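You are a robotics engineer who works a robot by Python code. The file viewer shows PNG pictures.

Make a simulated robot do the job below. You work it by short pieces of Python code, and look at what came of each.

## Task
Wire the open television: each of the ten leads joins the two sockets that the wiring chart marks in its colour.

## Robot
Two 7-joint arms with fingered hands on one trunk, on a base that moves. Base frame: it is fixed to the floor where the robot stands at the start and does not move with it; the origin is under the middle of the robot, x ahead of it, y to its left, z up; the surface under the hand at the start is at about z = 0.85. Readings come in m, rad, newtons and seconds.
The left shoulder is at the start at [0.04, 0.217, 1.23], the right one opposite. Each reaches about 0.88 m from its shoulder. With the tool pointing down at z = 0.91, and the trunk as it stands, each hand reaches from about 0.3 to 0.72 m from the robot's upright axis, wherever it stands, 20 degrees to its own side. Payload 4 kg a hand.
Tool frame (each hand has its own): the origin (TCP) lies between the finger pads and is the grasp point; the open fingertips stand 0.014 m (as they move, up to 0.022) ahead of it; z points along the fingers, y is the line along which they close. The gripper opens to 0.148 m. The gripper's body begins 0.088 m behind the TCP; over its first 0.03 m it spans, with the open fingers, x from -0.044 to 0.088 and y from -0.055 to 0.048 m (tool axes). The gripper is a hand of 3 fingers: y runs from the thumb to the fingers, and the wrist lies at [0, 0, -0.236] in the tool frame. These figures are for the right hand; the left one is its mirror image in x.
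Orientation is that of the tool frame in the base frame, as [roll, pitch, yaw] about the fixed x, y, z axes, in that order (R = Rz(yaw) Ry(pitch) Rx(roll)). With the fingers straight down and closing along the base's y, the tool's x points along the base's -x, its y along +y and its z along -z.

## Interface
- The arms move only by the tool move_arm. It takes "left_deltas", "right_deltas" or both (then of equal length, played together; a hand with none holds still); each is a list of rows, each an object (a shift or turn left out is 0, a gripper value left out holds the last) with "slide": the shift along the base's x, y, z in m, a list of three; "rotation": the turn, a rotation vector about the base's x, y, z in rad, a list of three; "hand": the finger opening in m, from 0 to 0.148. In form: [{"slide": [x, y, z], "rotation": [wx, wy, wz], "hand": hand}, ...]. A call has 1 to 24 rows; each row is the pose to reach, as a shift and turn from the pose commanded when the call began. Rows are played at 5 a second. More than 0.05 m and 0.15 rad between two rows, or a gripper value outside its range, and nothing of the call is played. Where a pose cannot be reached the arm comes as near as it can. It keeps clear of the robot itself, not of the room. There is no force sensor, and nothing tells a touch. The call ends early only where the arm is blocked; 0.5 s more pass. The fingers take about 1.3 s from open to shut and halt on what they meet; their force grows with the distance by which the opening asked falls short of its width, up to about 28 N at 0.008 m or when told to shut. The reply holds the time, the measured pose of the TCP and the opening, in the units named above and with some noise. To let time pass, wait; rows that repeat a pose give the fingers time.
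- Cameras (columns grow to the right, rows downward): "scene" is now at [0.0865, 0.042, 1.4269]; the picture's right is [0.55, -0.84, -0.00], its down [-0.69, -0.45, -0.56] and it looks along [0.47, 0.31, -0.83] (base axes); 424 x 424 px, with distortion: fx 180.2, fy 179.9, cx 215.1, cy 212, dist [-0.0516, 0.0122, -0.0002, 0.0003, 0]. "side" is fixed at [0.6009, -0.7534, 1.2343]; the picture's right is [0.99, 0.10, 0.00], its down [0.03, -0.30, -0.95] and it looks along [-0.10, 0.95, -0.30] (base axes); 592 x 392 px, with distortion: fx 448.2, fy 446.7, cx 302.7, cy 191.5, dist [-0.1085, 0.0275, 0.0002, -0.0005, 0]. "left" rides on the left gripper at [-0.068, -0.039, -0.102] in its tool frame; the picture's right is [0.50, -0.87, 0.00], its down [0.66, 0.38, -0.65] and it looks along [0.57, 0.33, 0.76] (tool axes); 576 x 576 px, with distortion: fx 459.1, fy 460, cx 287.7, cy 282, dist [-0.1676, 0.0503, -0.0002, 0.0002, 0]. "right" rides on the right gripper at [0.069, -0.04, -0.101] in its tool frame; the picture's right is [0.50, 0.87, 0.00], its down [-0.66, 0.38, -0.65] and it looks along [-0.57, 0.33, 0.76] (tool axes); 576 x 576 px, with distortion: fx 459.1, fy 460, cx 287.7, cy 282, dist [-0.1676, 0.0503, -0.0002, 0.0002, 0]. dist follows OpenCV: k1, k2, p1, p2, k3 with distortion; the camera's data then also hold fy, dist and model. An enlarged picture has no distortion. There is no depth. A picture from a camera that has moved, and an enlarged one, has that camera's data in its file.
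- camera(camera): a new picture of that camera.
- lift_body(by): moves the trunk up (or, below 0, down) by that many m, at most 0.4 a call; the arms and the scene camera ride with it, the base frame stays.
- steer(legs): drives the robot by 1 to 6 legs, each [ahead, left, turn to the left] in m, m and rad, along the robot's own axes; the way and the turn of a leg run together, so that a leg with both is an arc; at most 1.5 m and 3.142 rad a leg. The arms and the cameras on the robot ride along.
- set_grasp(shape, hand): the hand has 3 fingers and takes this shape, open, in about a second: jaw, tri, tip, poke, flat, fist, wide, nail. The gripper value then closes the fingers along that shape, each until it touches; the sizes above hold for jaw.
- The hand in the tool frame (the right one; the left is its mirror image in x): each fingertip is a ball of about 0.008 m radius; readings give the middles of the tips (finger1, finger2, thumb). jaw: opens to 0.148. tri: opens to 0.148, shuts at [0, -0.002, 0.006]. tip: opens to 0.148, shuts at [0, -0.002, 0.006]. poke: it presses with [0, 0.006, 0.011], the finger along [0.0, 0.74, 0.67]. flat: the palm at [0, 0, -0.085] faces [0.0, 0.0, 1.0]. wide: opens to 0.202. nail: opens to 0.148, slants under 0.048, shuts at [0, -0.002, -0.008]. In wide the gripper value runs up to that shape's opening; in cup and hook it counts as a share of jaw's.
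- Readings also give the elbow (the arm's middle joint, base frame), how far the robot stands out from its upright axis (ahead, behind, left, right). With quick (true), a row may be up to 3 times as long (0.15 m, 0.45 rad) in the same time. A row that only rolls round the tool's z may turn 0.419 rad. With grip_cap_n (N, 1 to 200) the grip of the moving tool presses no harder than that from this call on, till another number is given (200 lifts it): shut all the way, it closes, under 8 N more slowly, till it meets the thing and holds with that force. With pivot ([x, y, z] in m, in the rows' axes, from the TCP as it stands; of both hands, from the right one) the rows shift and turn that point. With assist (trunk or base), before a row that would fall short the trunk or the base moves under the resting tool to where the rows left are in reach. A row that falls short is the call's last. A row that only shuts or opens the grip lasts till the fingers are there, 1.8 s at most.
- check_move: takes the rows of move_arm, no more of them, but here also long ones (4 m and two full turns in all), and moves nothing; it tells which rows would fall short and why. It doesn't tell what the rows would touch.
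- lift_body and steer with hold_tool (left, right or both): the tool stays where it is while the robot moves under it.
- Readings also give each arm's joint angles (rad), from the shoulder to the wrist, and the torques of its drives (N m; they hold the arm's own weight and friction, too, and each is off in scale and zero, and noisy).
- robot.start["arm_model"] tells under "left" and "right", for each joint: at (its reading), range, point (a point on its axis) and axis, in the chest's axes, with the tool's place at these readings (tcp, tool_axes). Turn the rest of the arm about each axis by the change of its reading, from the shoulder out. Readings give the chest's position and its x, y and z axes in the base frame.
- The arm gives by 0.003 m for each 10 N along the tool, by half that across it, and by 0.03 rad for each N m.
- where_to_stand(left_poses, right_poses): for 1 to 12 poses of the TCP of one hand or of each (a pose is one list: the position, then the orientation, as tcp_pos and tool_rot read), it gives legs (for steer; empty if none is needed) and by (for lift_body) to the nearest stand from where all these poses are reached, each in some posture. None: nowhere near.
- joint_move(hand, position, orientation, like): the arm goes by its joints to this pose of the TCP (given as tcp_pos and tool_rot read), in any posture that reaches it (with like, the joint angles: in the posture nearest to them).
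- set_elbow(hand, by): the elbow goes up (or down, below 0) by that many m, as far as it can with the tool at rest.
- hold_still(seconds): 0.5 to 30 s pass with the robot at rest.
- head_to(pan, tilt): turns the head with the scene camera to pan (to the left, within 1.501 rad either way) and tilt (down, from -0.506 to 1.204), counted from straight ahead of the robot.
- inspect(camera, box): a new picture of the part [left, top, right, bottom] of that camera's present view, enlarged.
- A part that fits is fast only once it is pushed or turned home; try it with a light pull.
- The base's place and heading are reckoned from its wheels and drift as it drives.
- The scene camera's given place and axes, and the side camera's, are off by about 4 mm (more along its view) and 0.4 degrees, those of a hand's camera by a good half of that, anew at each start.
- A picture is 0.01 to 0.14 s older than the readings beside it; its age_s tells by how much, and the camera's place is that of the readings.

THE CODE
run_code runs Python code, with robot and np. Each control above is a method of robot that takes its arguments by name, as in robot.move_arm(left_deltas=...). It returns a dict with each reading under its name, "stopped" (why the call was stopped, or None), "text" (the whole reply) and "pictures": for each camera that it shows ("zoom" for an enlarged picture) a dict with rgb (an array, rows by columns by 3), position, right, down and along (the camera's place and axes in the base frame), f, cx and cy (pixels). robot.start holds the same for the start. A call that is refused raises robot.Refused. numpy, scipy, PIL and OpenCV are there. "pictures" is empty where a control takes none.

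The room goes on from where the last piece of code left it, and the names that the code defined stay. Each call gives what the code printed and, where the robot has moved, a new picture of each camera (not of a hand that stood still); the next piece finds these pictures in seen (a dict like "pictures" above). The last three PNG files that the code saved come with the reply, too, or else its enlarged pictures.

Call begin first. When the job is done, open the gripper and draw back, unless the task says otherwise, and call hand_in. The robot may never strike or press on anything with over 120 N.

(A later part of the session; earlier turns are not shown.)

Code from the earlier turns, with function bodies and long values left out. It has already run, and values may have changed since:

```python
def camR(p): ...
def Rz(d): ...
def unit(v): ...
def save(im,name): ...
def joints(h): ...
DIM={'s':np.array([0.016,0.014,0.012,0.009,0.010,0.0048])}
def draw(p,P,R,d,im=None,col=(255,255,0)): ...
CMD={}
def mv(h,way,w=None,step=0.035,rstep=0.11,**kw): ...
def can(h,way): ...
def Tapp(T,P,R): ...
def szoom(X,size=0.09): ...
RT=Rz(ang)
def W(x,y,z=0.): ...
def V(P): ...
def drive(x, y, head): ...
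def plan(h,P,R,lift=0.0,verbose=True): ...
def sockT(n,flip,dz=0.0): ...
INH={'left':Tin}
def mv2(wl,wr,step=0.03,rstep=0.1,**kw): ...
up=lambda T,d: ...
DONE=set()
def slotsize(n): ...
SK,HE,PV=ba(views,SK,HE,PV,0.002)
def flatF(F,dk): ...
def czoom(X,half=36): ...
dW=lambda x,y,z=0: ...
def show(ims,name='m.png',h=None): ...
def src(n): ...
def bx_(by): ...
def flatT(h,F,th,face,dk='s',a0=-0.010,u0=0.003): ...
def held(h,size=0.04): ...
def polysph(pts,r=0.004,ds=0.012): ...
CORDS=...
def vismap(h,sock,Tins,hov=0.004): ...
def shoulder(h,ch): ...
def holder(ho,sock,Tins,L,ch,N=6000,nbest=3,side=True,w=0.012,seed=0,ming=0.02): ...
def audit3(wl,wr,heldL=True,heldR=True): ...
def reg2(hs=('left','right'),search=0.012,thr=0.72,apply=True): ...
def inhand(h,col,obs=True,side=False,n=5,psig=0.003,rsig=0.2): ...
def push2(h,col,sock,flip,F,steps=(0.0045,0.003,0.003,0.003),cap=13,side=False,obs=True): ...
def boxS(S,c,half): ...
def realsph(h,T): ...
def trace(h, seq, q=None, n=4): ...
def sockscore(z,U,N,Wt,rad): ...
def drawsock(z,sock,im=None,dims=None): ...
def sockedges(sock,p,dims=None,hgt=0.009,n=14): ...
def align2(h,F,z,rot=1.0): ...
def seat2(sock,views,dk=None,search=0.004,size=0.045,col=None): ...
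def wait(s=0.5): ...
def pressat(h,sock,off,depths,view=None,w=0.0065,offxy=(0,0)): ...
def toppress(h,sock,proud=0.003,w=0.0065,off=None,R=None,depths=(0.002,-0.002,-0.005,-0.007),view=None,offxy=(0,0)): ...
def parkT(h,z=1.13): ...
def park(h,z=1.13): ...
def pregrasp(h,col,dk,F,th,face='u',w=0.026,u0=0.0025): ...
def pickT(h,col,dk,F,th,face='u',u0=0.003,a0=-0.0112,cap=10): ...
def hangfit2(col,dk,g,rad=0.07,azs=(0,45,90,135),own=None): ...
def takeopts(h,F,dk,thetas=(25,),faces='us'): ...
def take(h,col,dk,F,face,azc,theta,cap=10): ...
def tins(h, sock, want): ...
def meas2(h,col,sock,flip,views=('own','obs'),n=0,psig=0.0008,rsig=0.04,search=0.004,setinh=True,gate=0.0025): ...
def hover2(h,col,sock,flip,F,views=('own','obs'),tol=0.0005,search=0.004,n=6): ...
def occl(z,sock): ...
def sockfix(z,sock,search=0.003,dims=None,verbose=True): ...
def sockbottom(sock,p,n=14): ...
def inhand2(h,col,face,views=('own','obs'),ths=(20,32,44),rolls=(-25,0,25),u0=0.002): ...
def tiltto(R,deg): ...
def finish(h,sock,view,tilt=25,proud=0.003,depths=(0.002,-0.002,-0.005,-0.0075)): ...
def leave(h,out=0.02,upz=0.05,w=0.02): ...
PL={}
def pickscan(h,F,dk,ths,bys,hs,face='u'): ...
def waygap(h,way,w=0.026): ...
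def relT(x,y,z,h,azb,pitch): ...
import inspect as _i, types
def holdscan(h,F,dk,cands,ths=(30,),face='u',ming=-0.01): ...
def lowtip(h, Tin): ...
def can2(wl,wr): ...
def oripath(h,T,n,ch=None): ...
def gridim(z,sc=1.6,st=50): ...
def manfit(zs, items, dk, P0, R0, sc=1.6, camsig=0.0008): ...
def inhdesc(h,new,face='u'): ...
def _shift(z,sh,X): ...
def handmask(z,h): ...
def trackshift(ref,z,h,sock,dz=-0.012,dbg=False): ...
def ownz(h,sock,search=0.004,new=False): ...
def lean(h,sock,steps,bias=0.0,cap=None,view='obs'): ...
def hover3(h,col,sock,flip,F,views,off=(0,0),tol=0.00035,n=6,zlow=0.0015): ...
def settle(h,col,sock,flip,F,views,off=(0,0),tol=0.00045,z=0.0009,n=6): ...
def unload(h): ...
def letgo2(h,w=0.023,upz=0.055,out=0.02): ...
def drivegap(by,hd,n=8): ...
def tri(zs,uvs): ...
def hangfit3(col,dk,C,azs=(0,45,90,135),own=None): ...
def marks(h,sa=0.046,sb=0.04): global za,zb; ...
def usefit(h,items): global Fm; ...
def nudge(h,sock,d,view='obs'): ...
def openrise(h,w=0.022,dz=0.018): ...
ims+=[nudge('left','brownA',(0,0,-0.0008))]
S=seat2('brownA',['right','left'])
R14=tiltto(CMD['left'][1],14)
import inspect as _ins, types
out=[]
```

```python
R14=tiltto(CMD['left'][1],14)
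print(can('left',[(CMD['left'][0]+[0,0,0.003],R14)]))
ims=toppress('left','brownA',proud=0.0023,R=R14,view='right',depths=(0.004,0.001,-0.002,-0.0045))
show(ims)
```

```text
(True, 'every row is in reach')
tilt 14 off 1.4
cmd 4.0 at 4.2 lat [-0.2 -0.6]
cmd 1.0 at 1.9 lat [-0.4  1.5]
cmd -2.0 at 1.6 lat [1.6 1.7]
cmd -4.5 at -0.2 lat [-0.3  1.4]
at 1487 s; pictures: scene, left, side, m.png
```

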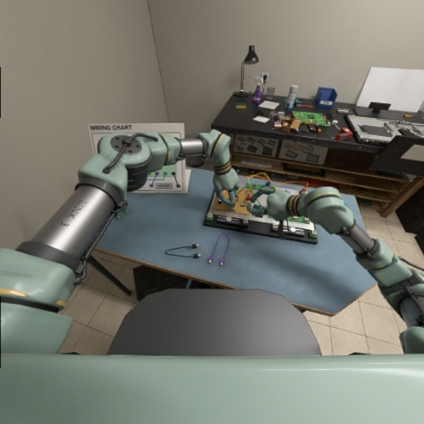

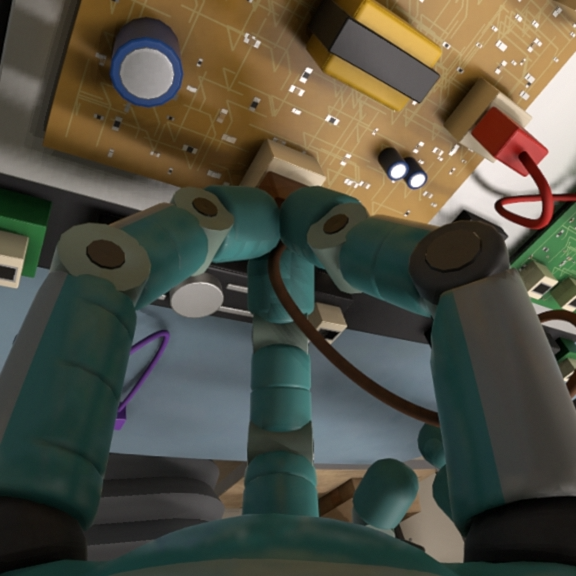

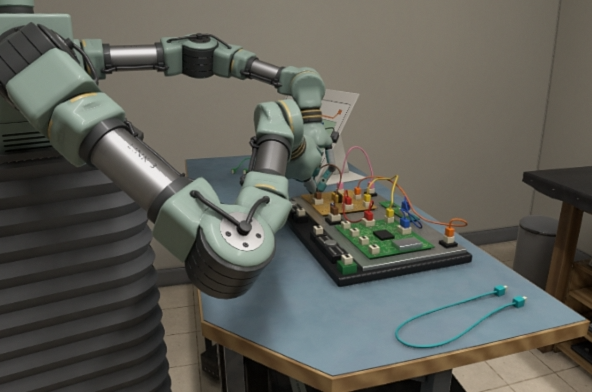

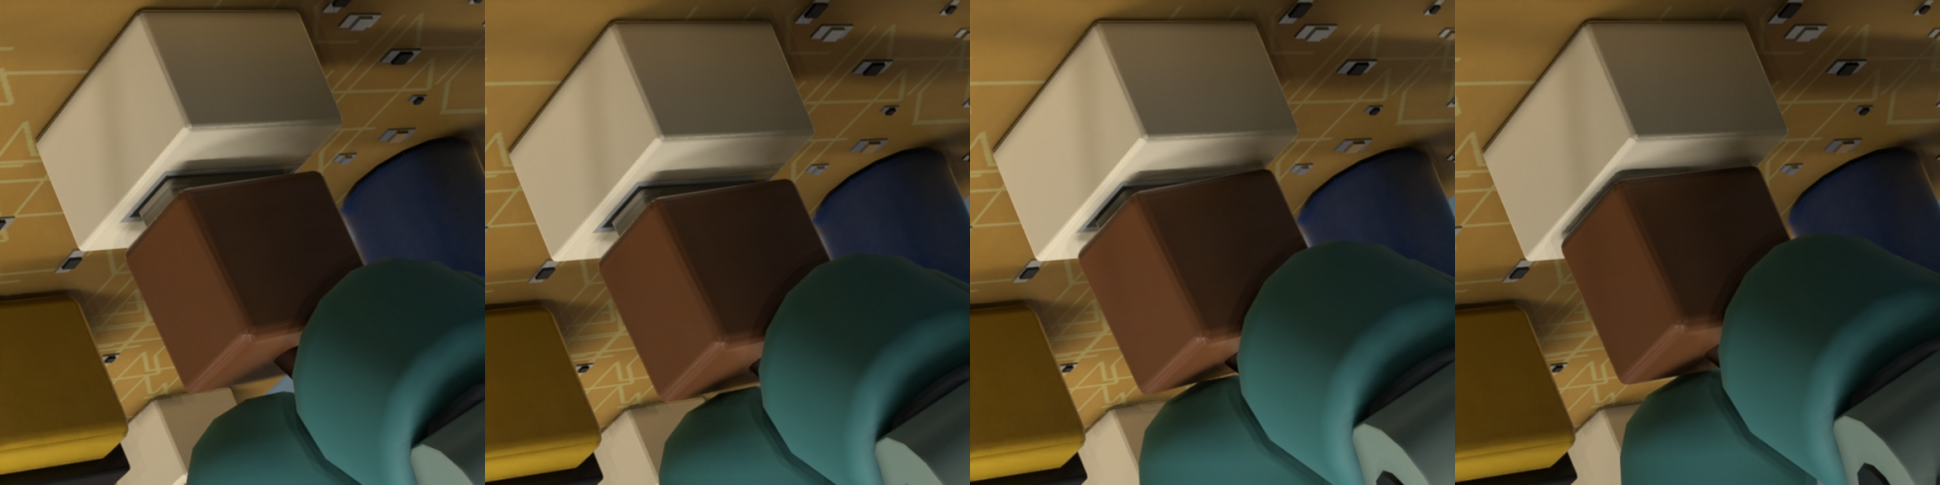

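```python
ims=[nudge('left','brownA',(0,-0.0012,-0.002))]
unload('left');leave('left')
S=seat2('brownA',['right','left']);show(ims+S['ims'])
```

```text
left at [0.5307 0.2638 0.9241] err mm [0.  1.1 6.1] deg [ 0.1 -0.3  0.3] w 0.0023
tool above seat 14.2 true lag 6.1 lat [0.4 0.9]
seat brownA [ 0.4 -0.2  0.4] tilt [ 0.2 -0.5 -0.2] inl 84/99 [[-1.5, 0.4], [-2.0, 0.9]]
at 1494 s; pictures: scene, left, side, m.png
```

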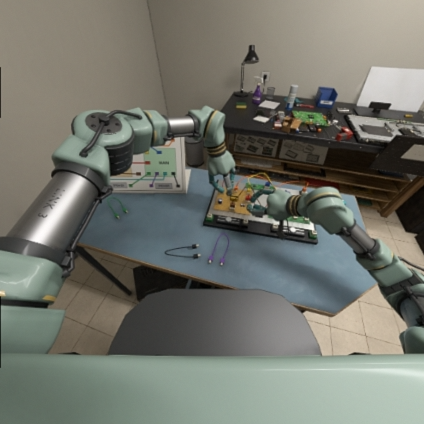

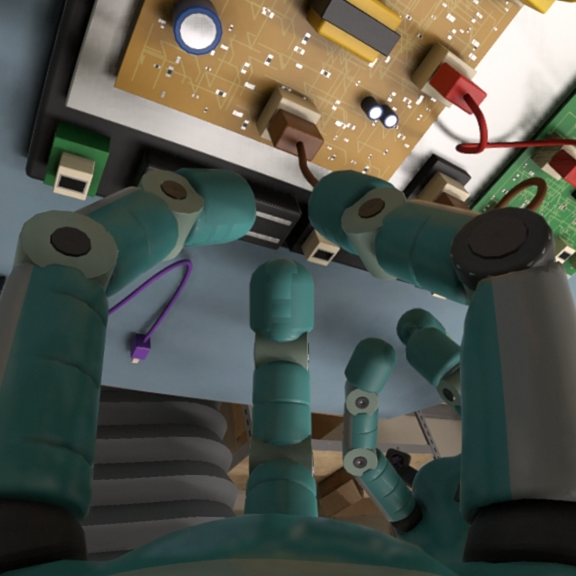

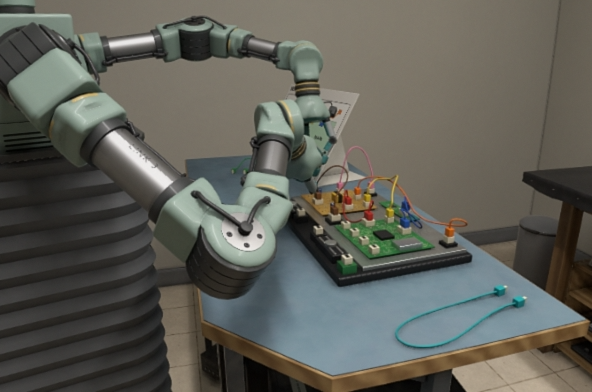

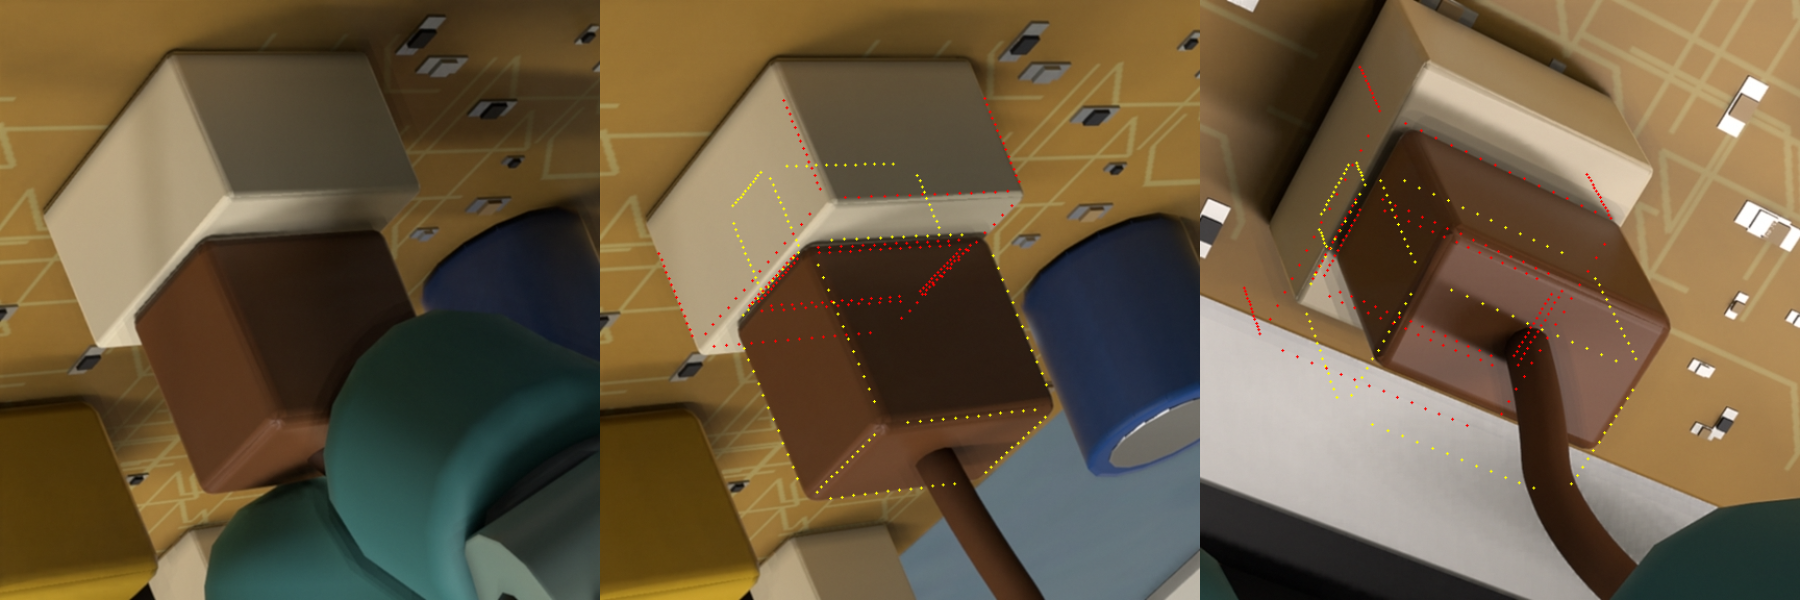

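```python
DONE.add('brownA')
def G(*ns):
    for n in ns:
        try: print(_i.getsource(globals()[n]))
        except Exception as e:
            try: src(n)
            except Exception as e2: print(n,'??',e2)
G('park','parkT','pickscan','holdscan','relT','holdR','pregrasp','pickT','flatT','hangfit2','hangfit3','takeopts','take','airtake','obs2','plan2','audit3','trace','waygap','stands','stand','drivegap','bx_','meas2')
```

```text
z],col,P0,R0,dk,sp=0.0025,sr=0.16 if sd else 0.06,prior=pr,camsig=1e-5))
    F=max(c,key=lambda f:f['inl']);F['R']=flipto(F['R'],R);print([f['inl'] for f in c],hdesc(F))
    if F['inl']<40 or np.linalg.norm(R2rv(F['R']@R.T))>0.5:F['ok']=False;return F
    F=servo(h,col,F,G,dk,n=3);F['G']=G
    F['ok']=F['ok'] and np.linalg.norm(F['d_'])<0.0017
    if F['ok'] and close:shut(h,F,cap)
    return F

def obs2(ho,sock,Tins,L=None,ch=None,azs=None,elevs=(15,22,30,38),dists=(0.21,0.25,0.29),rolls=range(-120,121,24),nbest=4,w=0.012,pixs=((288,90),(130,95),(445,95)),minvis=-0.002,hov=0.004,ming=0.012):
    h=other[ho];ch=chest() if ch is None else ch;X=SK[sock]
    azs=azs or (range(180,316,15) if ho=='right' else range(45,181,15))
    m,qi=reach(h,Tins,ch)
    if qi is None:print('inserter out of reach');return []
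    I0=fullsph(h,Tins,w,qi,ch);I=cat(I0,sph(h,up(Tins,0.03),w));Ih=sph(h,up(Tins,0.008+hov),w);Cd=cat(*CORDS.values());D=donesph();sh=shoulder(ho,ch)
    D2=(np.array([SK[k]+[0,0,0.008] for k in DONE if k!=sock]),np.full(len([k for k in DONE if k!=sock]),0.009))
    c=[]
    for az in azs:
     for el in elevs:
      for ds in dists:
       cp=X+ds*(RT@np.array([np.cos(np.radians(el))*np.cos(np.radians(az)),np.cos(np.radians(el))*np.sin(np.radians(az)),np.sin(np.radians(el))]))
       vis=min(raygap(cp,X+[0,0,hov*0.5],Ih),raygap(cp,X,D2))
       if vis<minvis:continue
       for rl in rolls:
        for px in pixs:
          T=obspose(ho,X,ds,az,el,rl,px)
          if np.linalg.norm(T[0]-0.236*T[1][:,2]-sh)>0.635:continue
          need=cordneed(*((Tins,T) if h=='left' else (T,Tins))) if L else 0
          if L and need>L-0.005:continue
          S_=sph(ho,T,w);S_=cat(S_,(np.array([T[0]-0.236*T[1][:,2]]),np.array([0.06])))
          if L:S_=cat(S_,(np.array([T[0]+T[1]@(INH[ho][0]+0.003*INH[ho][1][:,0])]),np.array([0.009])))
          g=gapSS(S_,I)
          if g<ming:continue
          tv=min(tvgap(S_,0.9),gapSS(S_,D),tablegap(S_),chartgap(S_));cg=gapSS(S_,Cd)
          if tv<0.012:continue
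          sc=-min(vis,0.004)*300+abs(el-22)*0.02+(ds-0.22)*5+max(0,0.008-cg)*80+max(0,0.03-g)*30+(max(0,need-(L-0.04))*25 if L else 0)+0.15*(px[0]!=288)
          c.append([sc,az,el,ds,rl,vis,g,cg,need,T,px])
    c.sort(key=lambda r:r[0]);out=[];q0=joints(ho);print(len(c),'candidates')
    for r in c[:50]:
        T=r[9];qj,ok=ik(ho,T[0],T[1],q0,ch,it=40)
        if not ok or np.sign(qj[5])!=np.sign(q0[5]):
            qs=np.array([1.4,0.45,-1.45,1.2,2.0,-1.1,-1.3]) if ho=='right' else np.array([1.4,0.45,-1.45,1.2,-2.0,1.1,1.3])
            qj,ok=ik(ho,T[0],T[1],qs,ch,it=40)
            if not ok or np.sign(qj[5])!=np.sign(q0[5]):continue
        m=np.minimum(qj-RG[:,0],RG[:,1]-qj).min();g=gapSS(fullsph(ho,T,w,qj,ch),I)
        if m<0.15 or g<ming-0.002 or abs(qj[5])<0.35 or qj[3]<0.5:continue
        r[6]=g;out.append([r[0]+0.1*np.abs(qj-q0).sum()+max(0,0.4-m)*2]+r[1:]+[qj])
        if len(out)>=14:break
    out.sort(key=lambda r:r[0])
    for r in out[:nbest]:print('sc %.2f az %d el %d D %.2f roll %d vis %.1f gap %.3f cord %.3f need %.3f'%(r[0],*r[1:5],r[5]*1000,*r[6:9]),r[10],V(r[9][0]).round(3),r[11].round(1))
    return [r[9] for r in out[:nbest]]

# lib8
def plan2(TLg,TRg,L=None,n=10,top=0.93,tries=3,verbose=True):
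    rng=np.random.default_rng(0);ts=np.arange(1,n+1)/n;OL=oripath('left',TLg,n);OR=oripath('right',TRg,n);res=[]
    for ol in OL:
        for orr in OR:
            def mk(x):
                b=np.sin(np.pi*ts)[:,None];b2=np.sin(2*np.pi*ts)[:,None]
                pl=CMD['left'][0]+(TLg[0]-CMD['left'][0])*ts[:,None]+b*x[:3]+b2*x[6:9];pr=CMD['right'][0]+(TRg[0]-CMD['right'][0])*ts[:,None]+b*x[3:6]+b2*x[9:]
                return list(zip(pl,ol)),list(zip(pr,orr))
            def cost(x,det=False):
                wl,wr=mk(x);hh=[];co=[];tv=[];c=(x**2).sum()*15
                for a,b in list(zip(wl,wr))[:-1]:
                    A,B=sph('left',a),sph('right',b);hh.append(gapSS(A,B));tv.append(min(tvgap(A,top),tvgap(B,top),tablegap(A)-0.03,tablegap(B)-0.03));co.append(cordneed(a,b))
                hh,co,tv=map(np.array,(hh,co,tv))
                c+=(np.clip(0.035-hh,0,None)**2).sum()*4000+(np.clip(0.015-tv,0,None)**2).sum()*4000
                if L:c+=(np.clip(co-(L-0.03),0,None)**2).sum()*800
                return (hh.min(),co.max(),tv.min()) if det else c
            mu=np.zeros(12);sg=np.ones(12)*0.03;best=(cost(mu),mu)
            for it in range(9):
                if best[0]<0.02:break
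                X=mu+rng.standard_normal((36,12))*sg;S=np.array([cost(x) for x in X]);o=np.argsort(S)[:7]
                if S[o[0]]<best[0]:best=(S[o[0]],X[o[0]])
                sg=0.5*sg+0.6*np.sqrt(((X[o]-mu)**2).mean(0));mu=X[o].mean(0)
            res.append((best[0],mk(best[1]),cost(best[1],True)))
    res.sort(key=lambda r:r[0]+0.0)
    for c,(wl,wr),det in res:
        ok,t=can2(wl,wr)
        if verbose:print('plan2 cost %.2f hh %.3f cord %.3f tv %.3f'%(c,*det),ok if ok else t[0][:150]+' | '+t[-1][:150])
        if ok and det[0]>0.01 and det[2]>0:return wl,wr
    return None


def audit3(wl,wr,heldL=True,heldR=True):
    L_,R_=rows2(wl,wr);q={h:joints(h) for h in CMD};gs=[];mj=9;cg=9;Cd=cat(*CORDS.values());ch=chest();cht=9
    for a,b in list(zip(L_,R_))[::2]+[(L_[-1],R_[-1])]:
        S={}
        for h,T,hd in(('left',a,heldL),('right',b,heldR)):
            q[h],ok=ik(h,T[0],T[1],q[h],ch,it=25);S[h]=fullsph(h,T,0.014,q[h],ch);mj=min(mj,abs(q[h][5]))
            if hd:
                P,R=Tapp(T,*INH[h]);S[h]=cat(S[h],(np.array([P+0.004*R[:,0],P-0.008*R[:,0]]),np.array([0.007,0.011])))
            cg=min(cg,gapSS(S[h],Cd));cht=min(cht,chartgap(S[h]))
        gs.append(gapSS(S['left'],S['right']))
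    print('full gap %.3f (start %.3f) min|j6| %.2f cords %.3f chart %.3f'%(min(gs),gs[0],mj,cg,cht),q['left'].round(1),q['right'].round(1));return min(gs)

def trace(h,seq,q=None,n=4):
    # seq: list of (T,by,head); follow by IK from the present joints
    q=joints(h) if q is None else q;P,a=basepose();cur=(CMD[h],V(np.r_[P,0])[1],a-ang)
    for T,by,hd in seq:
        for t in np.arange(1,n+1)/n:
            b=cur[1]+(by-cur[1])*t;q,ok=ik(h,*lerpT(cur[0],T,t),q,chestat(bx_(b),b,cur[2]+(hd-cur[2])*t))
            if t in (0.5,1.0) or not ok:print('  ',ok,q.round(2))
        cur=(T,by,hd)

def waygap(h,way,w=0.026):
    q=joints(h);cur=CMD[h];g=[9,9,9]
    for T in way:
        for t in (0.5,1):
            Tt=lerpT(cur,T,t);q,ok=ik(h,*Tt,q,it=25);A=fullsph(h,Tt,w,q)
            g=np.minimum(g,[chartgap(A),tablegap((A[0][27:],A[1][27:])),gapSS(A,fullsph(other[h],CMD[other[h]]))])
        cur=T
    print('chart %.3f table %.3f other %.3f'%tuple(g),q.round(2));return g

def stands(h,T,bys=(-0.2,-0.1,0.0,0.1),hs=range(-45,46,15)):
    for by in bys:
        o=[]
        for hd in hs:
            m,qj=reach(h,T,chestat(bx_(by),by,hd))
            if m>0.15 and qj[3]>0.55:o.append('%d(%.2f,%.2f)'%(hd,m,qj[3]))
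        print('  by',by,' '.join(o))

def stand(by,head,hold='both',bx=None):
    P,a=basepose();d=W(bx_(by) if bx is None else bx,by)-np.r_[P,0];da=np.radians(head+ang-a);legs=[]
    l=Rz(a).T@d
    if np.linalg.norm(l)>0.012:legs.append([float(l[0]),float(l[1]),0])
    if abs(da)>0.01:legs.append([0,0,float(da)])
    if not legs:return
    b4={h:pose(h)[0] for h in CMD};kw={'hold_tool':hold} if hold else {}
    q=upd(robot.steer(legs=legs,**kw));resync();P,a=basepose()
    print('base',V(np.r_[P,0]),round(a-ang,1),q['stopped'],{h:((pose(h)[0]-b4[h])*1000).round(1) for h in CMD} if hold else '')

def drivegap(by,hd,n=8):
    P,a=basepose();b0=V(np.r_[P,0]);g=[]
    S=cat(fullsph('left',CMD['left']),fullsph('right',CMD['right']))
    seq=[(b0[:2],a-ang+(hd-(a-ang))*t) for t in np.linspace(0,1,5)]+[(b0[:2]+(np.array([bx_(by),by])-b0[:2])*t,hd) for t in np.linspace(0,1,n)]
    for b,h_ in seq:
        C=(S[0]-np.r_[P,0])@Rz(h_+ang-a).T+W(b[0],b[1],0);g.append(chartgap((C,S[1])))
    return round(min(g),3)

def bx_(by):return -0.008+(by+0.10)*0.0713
at 1494 s; pictures: none, as the robot has not moved
```

```python
mv2([(CMD['left'][0]+dW(0,0.03,0.04),CMD['left'][1]),(CMD['left'][0]+dW(-0.02,0.06,0.10),CMD['left'][1])],[(CMD['right'][0]+dW(-0.02,-0.02,0.03),CMD['right'][1]),(CMD['right'][0]+dW(-0.04,-0.05,0.08),CMD['right'][1])],verbose=False)
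print(V(CMD['left'][0]),V(CMD['right'][0]),joints('left').round(2),joints('right').round(2))
print(park('left'),park('right'))
print(V(CMD['left'][0]),V(CMD['right'][0]),joints('left').round(2),joints('right').round(2))
z1=szoom(W(0.6,-0.1,0.93),0.3);z2=czoom(W(0.62,-0.1,0.9),70)
save(z1['rgb'],'a.png');save(z2['rgb'],'b.png')
```

```text
[0.573  0.098  1.0859] [ 0.5025 -0.1146  1.0546] [ 1.95  0.18 -2.02  1.07 -1.31  1.54 -0.46] [ 0.72  0.98 -0.55  2.36  1.5  -1.4   0.2 ]
True True
[0.3662 0.2827 1.1303] [ 0.4631 -0.1877  1.13  ] [ 2.42  1.02 -2.18  2.13 -1.56  1.34  0.77] [ 1.39  0.98 -0.81  2.14  2.53 -2.26 -1.  ]
at 1503 s; pictures: scene, right, left, side, a.png, b.png
```

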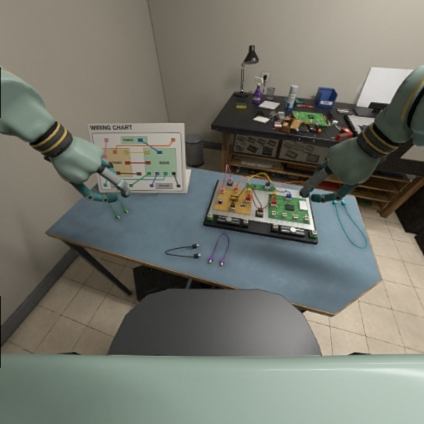

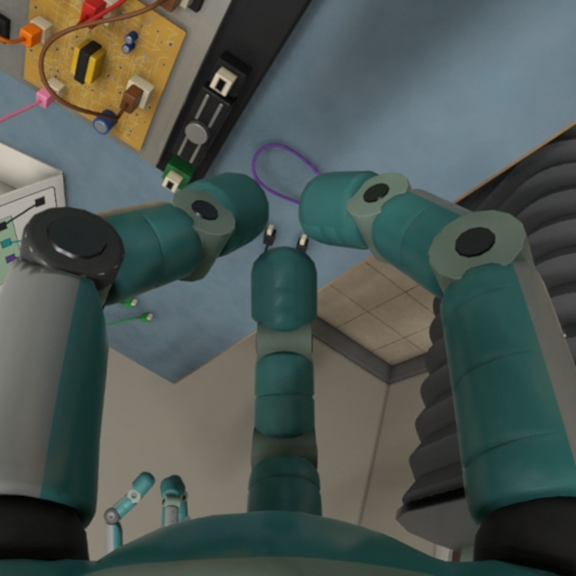

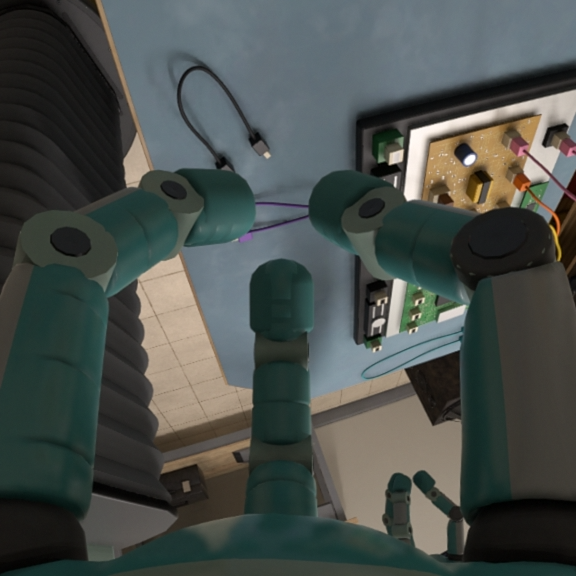

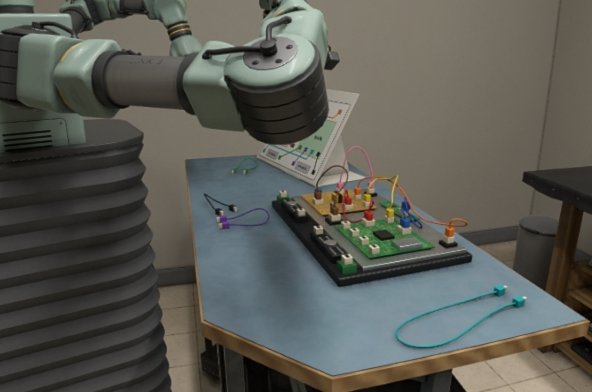

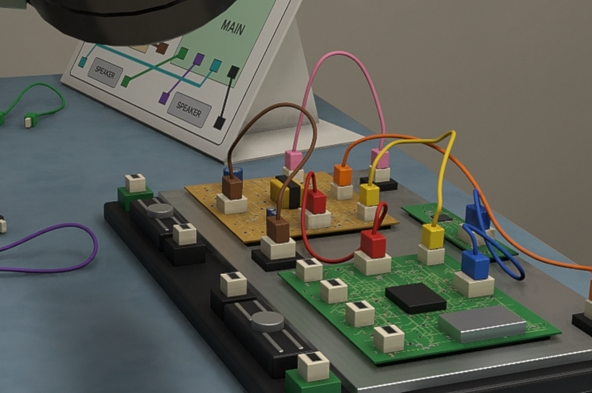

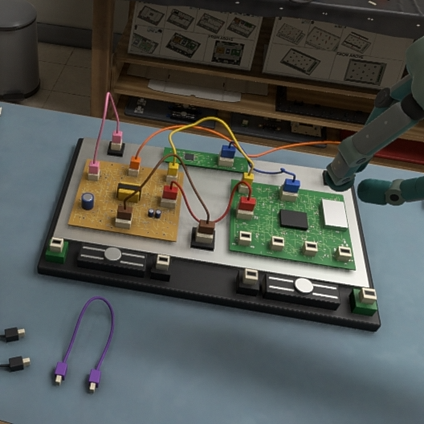

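```python
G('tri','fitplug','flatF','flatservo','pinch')
for k in ['greenA','greenB','purpleA','purpleB','tealA','tealB','blackA','blackB','brownB','redB']:
    P_,R_=sockT(k,0);print(k,V(SK[k]),'u dir',(RT.T@R_[:,1]).round(2),slotsize(k))
print(tri([z1,z2],[(275,103),(172,152)]))
print({k:(V(v['P']).round(3).tolist(),(RT.T@v['R']).round(2).tolist()) for k,v in PL.items() if k[:3] in('gre','pur','bla','tea')})
```

```text
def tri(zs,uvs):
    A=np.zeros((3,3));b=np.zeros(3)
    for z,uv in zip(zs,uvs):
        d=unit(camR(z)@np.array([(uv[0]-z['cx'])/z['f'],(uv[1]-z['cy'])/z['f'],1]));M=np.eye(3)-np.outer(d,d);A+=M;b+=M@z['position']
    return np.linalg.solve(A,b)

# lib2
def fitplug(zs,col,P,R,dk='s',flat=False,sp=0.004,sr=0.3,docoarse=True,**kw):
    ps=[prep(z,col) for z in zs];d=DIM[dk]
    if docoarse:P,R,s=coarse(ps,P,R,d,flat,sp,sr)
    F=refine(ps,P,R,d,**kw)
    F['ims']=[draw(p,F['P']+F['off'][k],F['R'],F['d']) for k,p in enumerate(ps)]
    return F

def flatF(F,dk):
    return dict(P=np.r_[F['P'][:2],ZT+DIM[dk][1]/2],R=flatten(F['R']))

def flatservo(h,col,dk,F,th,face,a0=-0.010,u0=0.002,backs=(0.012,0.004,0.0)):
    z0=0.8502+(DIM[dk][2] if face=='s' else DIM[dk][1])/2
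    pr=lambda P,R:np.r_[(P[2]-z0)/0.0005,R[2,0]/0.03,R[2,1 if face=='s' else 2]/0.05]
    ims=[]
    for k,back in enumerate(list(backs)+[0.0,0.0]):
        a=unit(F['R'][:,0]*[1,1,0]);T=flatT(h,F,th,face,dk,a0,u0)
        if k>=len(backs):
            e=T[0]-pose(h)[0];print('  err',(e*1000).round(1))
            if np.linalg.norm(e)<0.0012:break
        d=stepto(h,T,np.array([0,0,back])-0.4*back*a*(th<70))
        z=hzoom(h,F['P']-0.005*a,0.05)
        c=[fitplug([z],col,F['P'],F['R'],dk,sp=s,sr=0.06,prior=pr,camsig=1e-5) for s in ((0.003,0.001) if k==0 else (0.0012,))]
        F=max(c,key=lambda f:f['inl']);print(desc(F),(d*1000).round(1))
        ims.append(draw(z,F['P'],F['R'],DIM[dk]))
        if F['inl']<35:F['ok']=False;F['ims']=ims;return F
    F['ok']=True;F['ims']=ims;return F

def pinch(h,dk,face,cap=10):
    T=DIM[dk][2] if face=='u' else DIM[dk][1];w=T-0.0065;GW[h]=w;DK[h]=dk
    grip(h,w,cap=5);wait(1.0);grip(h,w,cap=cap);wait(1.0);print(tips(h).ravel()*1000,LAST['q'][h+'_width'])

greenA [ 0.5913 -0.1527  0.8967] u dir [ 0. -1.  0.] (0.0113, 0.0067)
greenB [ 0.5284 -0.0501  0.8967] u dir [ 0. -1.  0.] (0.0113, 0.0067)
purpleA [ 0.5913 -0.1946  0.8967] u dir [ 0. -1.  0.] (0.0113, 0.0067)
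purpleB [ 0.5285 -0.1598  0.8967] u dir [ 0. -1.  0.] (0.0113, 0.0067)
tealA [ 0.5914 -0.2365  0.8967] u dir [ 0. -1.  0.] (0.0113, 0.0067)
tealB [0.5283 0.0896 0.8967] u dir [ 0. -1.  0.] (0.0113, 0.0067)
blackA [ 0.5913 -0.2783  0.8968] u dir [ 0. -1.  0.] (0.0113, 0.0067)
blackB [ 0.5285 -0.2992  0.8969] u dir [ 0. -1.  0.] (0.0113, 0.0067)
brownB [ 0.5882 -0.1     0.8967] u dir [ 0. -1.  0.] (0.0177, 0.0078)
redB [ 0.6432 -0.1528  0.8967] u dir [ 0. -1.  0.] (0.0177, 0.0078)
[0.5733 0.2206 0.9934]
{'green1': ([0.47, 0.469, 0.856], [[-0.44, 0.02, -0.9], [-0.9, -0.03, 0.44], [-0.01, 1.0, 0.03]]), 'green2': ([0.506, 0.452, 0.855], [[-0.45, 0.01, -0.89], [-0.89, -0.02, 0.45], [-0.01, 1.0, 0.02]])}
at 1503 s; pictures: none, as the robot has not moved
```

```python
def rayy(z,uv,y):
    d=RT.T@unit(camR(z)@np.array([(uv[0]-z['cx'])/z['f'],(uv[1]-z['cy'])/z['f'],1]));o=V(z['position']);return o+d*(y-o[1])/d[1]
pts=[[.592,.009,.913]]+[rayy(z1,uv,y).round(3).tolist() for uv,y in[((232,150),.005),((250,113),-.01),((275,103),-.035),((305,112),-.06),((316,140),-.08),((295,180),-.095)]]+[[.588,-.10,.913]]
print(pts);CORDS['brown']=polysph(pts,0.005)
def fakeF(x,y,az):
    a=dW(np.cos(np.radians(az)),np.sin(np.radians(az)));u=np.array([0,0,1.]);return dict(P=W(x,y,0.8567),R=np.stack([a,u,np.cross(a,u)],1))
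import time
t=time.time()
for k in('green1','green2'):
    print(k);pickscan('left',PL[k],'s',(38,50),(0.0,0.15,0.3),(-15,0,15,30))
print(time.time()-t)
```

```text
[[0.592, 0.009, 0.913], [0.589, 0.005, 0.939], [0.599, -0.01, 0.974], [0.611, -0.035, 0.988], [0.626, -0.06, 0.985], [0.627, -0.08, 0.967], [0.603, -0.095, 0.941], [0.588, -0.1, 0.913]]
green1
left 38 hand-chart 0.052 (0.15,-15: m0.33 ch-0.037 y0.73) (0.15,0: m0.50 ch-0.034 y0.73) (0.30,-15: m0.69 ch-0.037 y0.85) (0.30,0: m0.71 ch-0.044 y0.83) (0.30,15: m0.69 ch-0.045 y0.79)
left 50 hand-chart 0.073 (0.00,-15: m0.25 ch-0.027 y0.71) (0.15,-15: m0.32 ch-0.023 y0.73) (0.15,0: m0.49 ch-0.026 y0.72) (0.15,15: m0.54 ch-0.032 y0.70) (0.30,-15: m0.74 ch0.013 y0.86) (0.30,0: m0.70 ch0.006 y0.84) (0.30,15: m0.67 ch-0.008 y0.80) (0.30,30: m0.35 ch-0.023 y0.73)
green2
left 38 hand-chart 0.022 (0.15,-15: m0.36 ch-0.029 y0.71) (0.15,0: m0.47 ch-0.029 y0.71) (0.30,-15: m0.73 ch-0.031 y0.82) (0.30,0: m0.74 ch-0.024 y0.80) (0.30,15: m0.53 ch-0.026 y0.72)
left 50 hand-chart 0.044 (0.15,-15: m0.36 ch-0.048 y0.71) (0.15,0: m0.53 ch-0.042 y0.68) (0.30,-15: m0.73 ch-0.020 y0.83) (0.30,0: m0.73 ch-0.030 y0.81) (0.30,15: m0.66 ch-0.043 y0.76)
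11.943511962890625
at 1503 s; pictures: none, as the robot has not moved
```

```python
pickscan('left',PL['green1'],'s',(75,90),(0.1,0.2),(0,15))
pickscan('left',fakeF(.46,.35,295),'s',(36,90),(0.1,0.2),(0,15))
print(drivegap(0.15,0),drivegap(0.15,12.3),drivegap(0.2,12.3))
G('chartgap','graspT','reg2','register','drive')
```

```text
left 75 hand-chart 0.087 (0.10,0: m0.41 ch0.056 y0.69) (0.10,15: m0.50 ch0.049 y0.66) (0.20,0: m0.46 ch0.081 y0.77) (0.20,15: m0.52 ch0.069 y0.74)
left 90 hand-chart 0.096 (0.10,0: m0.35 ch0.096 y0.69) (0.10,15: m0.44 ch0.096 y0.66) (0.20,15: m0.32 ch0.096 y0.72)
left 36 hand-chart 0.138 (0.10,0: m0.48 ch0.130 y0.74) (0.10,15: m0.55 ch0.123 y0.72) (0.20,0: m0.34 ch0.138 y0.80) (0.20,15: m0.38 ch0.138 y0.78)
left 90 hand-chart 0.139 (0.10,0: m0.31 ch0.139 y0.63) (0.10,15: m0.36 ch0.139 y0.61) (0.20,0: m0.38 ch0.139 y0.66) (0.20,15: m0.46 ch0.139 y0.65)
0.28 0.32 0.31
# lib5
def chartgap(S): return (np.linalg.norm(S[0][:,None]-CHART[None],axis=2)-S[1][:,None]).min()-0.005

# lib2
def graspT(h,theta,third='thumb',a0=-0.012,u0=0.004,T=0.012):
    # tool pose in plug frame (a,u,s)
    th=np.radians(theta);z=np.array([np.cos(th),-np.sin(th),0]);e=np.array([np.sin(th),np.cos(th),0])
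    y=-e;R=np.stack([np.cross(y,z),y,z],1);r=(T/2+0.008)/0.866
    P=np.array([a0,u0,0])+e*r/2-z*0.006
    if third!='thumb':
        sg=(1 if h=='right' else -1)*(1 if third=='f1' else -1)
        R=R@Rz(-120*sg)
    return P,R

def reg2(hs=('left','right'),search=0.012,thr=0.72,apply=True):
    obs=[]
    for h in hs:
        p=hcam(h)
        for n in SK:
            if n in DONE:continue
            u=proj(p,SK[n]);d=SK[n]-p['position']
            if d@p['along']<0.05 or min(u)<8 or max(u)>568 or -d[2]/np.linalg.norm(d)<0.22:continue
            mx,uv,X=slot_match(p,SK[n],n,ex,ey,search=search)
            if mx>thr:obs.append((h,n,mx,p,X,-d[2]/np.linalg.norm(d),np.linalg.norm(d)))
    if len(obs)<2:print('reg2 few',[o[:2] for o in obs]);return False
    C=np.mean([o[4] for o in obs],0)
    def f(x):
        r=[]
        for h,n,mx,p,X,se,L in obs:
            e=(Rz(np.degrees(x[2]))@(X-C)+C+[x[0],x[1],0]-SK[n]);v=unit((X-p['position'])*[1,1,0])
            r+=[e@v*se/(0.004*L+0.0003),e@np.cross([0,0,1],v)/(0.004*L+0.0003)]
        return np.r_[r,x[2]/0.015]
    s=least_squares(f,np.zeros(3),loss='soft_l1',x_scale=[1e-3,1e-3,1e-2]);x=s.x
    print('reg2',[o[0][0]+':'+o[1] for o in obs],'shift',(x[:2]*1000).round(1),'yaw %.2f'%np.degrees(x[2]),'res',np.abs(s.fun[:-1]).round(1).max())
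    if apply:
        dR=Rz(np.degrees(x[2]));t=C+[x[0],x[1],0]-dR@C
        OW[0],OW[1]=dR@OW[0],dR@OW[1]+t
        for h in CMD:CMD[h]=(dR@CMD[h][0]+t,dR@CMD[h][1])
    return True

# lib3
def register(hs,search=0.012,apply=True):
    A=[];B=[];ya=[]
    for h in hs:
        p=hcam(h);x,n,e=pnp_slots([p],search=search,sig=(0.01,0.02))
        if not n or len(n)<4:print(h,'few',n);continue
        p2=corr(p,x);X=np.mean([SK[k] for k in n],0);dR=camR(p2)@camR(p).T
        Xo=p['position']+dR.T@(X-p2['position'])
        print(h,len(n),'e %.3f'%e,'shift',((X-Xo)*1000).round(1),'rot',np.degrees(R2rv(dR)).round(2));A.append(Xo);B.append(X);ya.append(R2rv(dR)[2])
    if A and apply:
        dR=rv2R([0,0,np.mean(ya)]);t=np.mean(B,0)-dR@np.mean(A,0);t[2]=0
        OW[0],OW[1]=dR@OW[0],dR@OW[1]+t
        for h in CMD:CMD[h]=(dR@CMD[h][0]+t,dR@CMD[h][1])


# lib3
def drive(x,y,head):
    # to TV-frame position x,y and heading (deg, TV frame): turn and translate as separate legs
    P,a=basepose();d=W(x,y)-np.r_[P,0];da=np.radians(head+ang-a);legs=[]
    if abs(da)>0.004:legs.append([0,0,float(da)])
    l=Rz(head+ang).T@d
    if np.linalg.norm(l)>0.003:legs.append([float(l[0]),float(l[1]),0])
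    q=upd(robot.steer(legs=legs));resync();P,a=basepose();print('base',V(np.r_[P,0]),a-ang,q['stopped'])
at 1503 s; pictures: none, as the robot has not moved
```

```python
drive(bx_(0.12),0.12,12.3);reg2()
F=flatF(PL['green1'],'s')
T=flatT('left',F,80,'u','s',u0=0.003);print(plan('left',T[0]+[0,0,0.09],T[1]) is not None)
waygap('left',[up(T,0.09),up(T,0.028),T])
z=czoom(F['P'],40);save(draw(z,F['P'],F['R'],DIM['s']),'a.png')
```

```text
base [0.0043 0.1234 0.    ] 12.300971105896558 None
reg2 ['l:blackB', 'l:purpleB', 'l:blackA', 'l:tealA', 'l:purpleA', 'l:greenA', 'l:greenB', 'r:tealB'] shift [ 1.6 -3.3] yaw 0.29 res 0.3
True
chart 0.068 table 0.094 other 0.354 [ 1.69  0.6  -2.24  1.38 -1.44  1.2   2.17]
at 1506 s; pictures: scene, right, left, side, a.png
```

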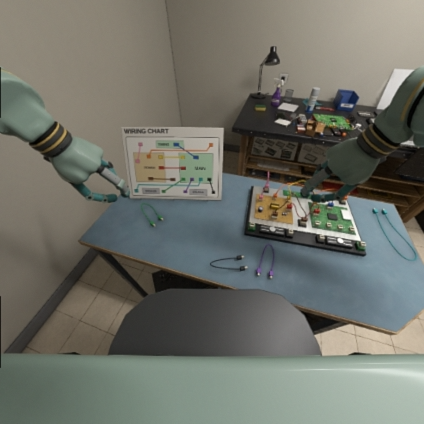

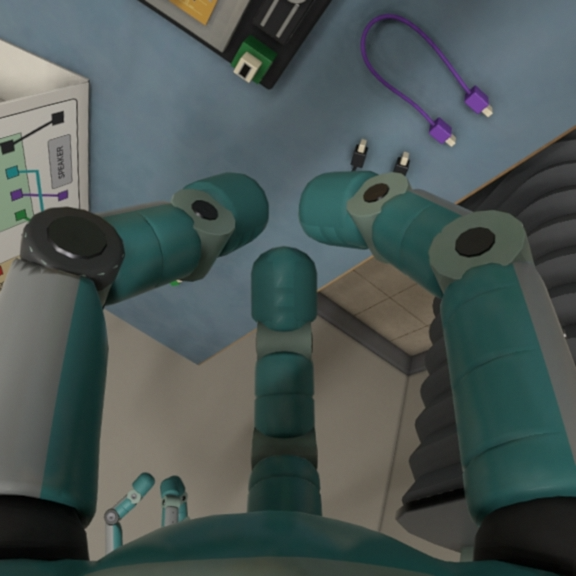

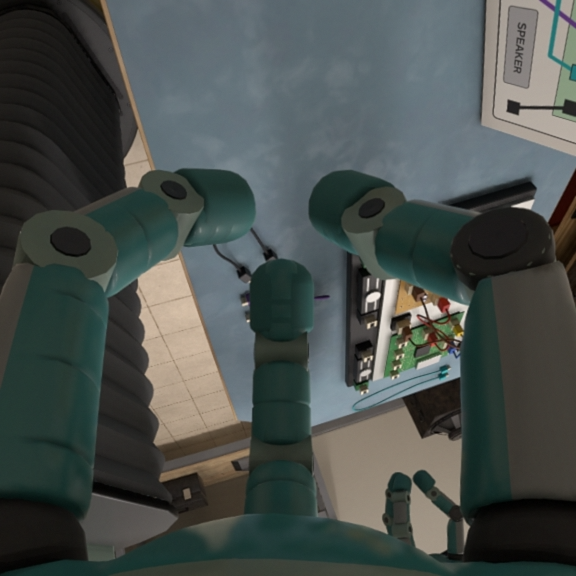

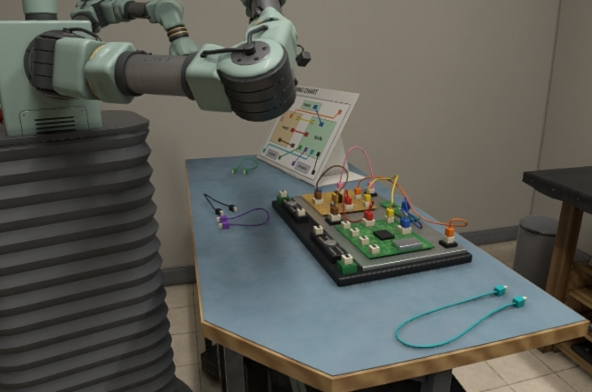

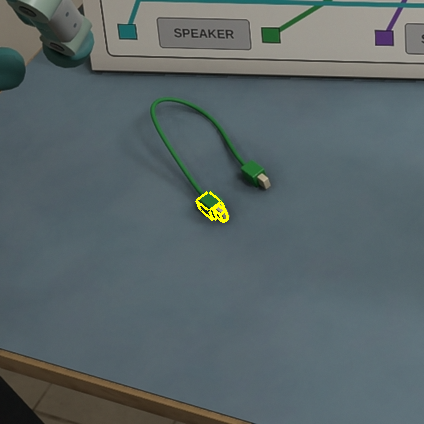

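```python
F=pregrasp('left','green','s',F,80)
show(F['ims'])
```

```text
P [0.2344 0.6213 0.8572] az -90.2 el -1.7 u [ 0.025 -0.029  0.999] inl 80/125 med 0.081 [0.4724 0.4667 0.8572] [ 1.749  0.642 -2.203  1.45  -1.497  1.267  2.201]
at 1512 s; pictures: scene, left, side, m.png
```

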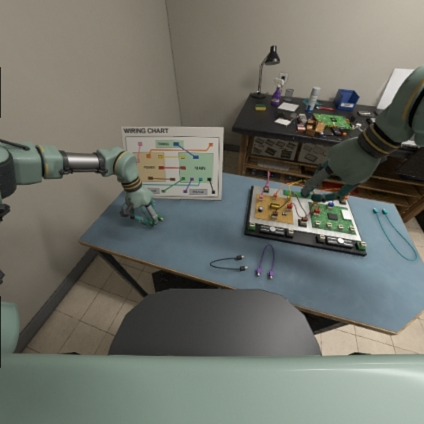

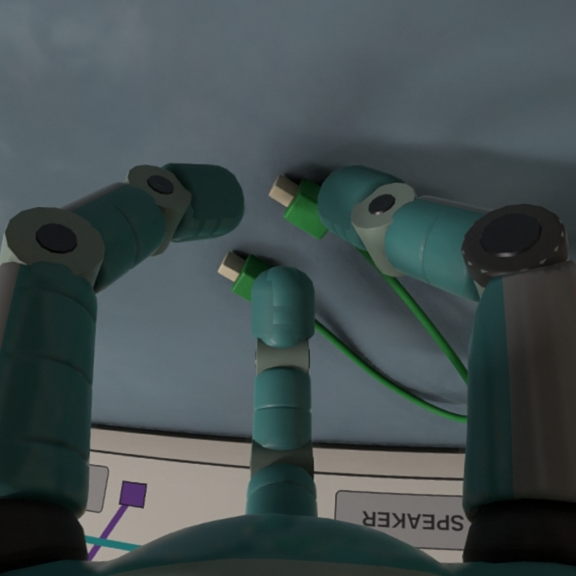

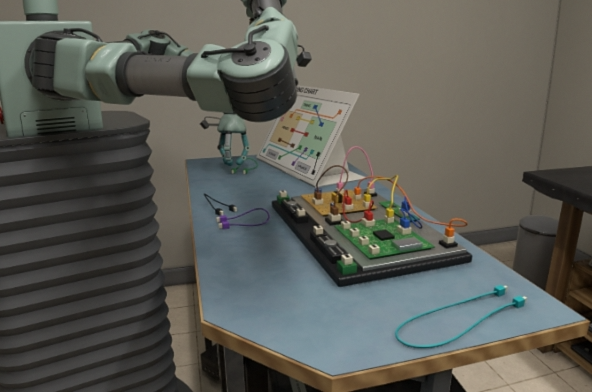

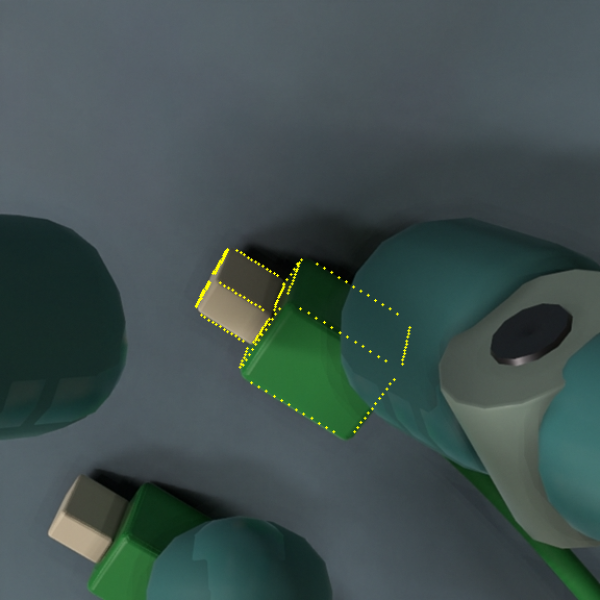

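```python
F=pickT('left','green','s',F,80,u0=0.0032,a0=-0.0078,cap=6)
show(F['ims'])
```

```text
P [0.234  0.6228 0.8573] az -90.8 el -1.7 u [ 0.003 -0.03   1.   ] inl 88/114 med 0.092 [  3.1  -2.9 -14. ]
P [0.2328 0.6229 0.8578] az -91.4 el -1.4 u [ 0.011 -0.025  1.   ] inl 90/129 med 0.097 [-2.4  0.2 -7. ]
P [0.2343 0.6234 0.8574] az -91.3 el -1.5 u [ 0.012 -0.026  1.   ] inl 93/132 med 0.099 [-0.6  0.6 -3.2]
  err [ 2.8  1.3 -1.9]
P [0.2338 0.6228 0.8571] az -91.1 el -1.3 u [ 0.015 -0.023  1.   ] inl 102/133 med 0.076 [ 2.8  1.3 -1.9]
  err [ 0.1 -1.1  0.8]
P [0.233  0.6234 0.8576] az -91.1 el -1.3 u [ 0.013 -0.024  1.   ] inl 96/130 med 0.085 [ 0.1 -1.1  0.8]
[-10.7   6.    4.4  11.9   7.1   4.5  -0.5 -14.4   5. ] 0.0163
at 1523 s; pictures: scene, left, side, m.png
```

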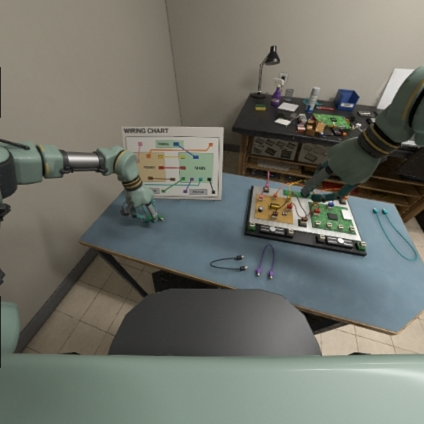

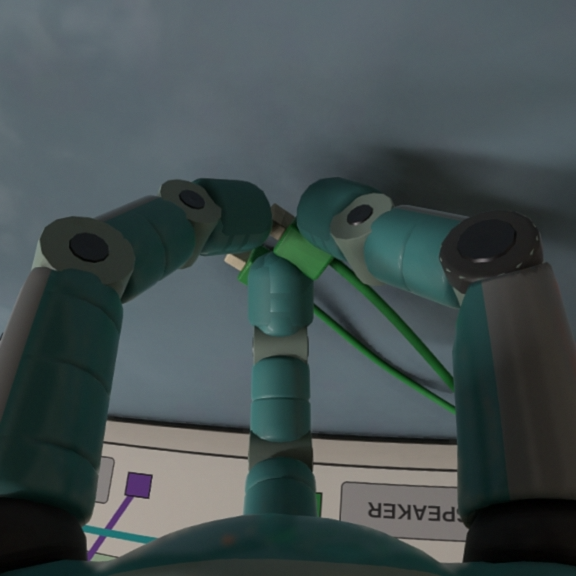

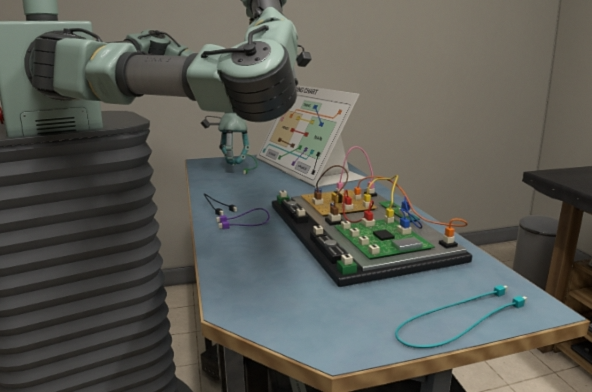

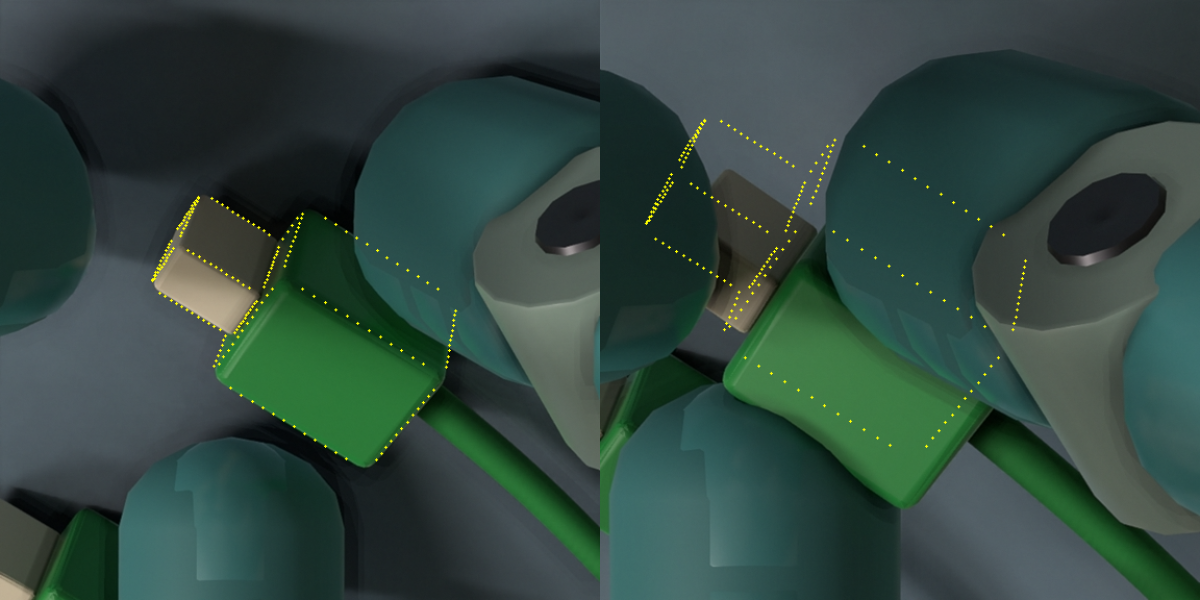

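```python
def relay(h,x,y,az,dz=0.0008,via=None):
    T0=CMD[h];Pp,Rp=Tapp(T0,*INH[h]);az0=np.degrees(np.arctan2(*(RT.T@Rp[:,0])[[1,0]]));d=(az-az0+180)%360-180
    way=[]
    for t in(0.33,0.66,1):
        Rr=Rz(d*t);P=Pp+(W(x,y,Pp[2])-Pp)*t+(0 if via is None else dW(*via)*np.sin(np.pi*t))
        way.append((P+Rr@(T0[0]-Pp),Rr@T0[1]))
    way.append((way[-1][0]+[0,0,0.8567+dz-Pp[2]],way[-1][1]));return way
way=relay('left',.46,.31,295)
ok=can('left',way);print(ok,[V(t[0]) for t in way]);waygap('left',way)
if ok[0]:
    mv('left',way[:-1],step=0.02,rstep=0.08,verbose=False);wait(0.5);mv('left',[up(way[-1],0.004)],step=0.008,verbose=False);wait(0.5);save(held('left'),'a.png')
```

```text
(False, 'left hand would fall short: row 3, 4 (row 3: joint 5, 7 at its end (1 is at the shoulder); short by 0.007 m and 0.035 rad; another posture of the arm reaches the last pose; with assist the robot looks for a place from which the rows are in reach)') [array([0.4706, 0.4176, 0.8982]), array([0.4668, 0.3663, 0.8982]), array([0.4626, 0.3131, 0.8982]), array([0.4626, 0.3131, 0.8675])]
chart 0.065 table 0.095 other 0.269 [ 1.79  0.29 -2.51  1.38 -0.84  0.86  2.94]
at 1523 s; pictures: scene, side
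```

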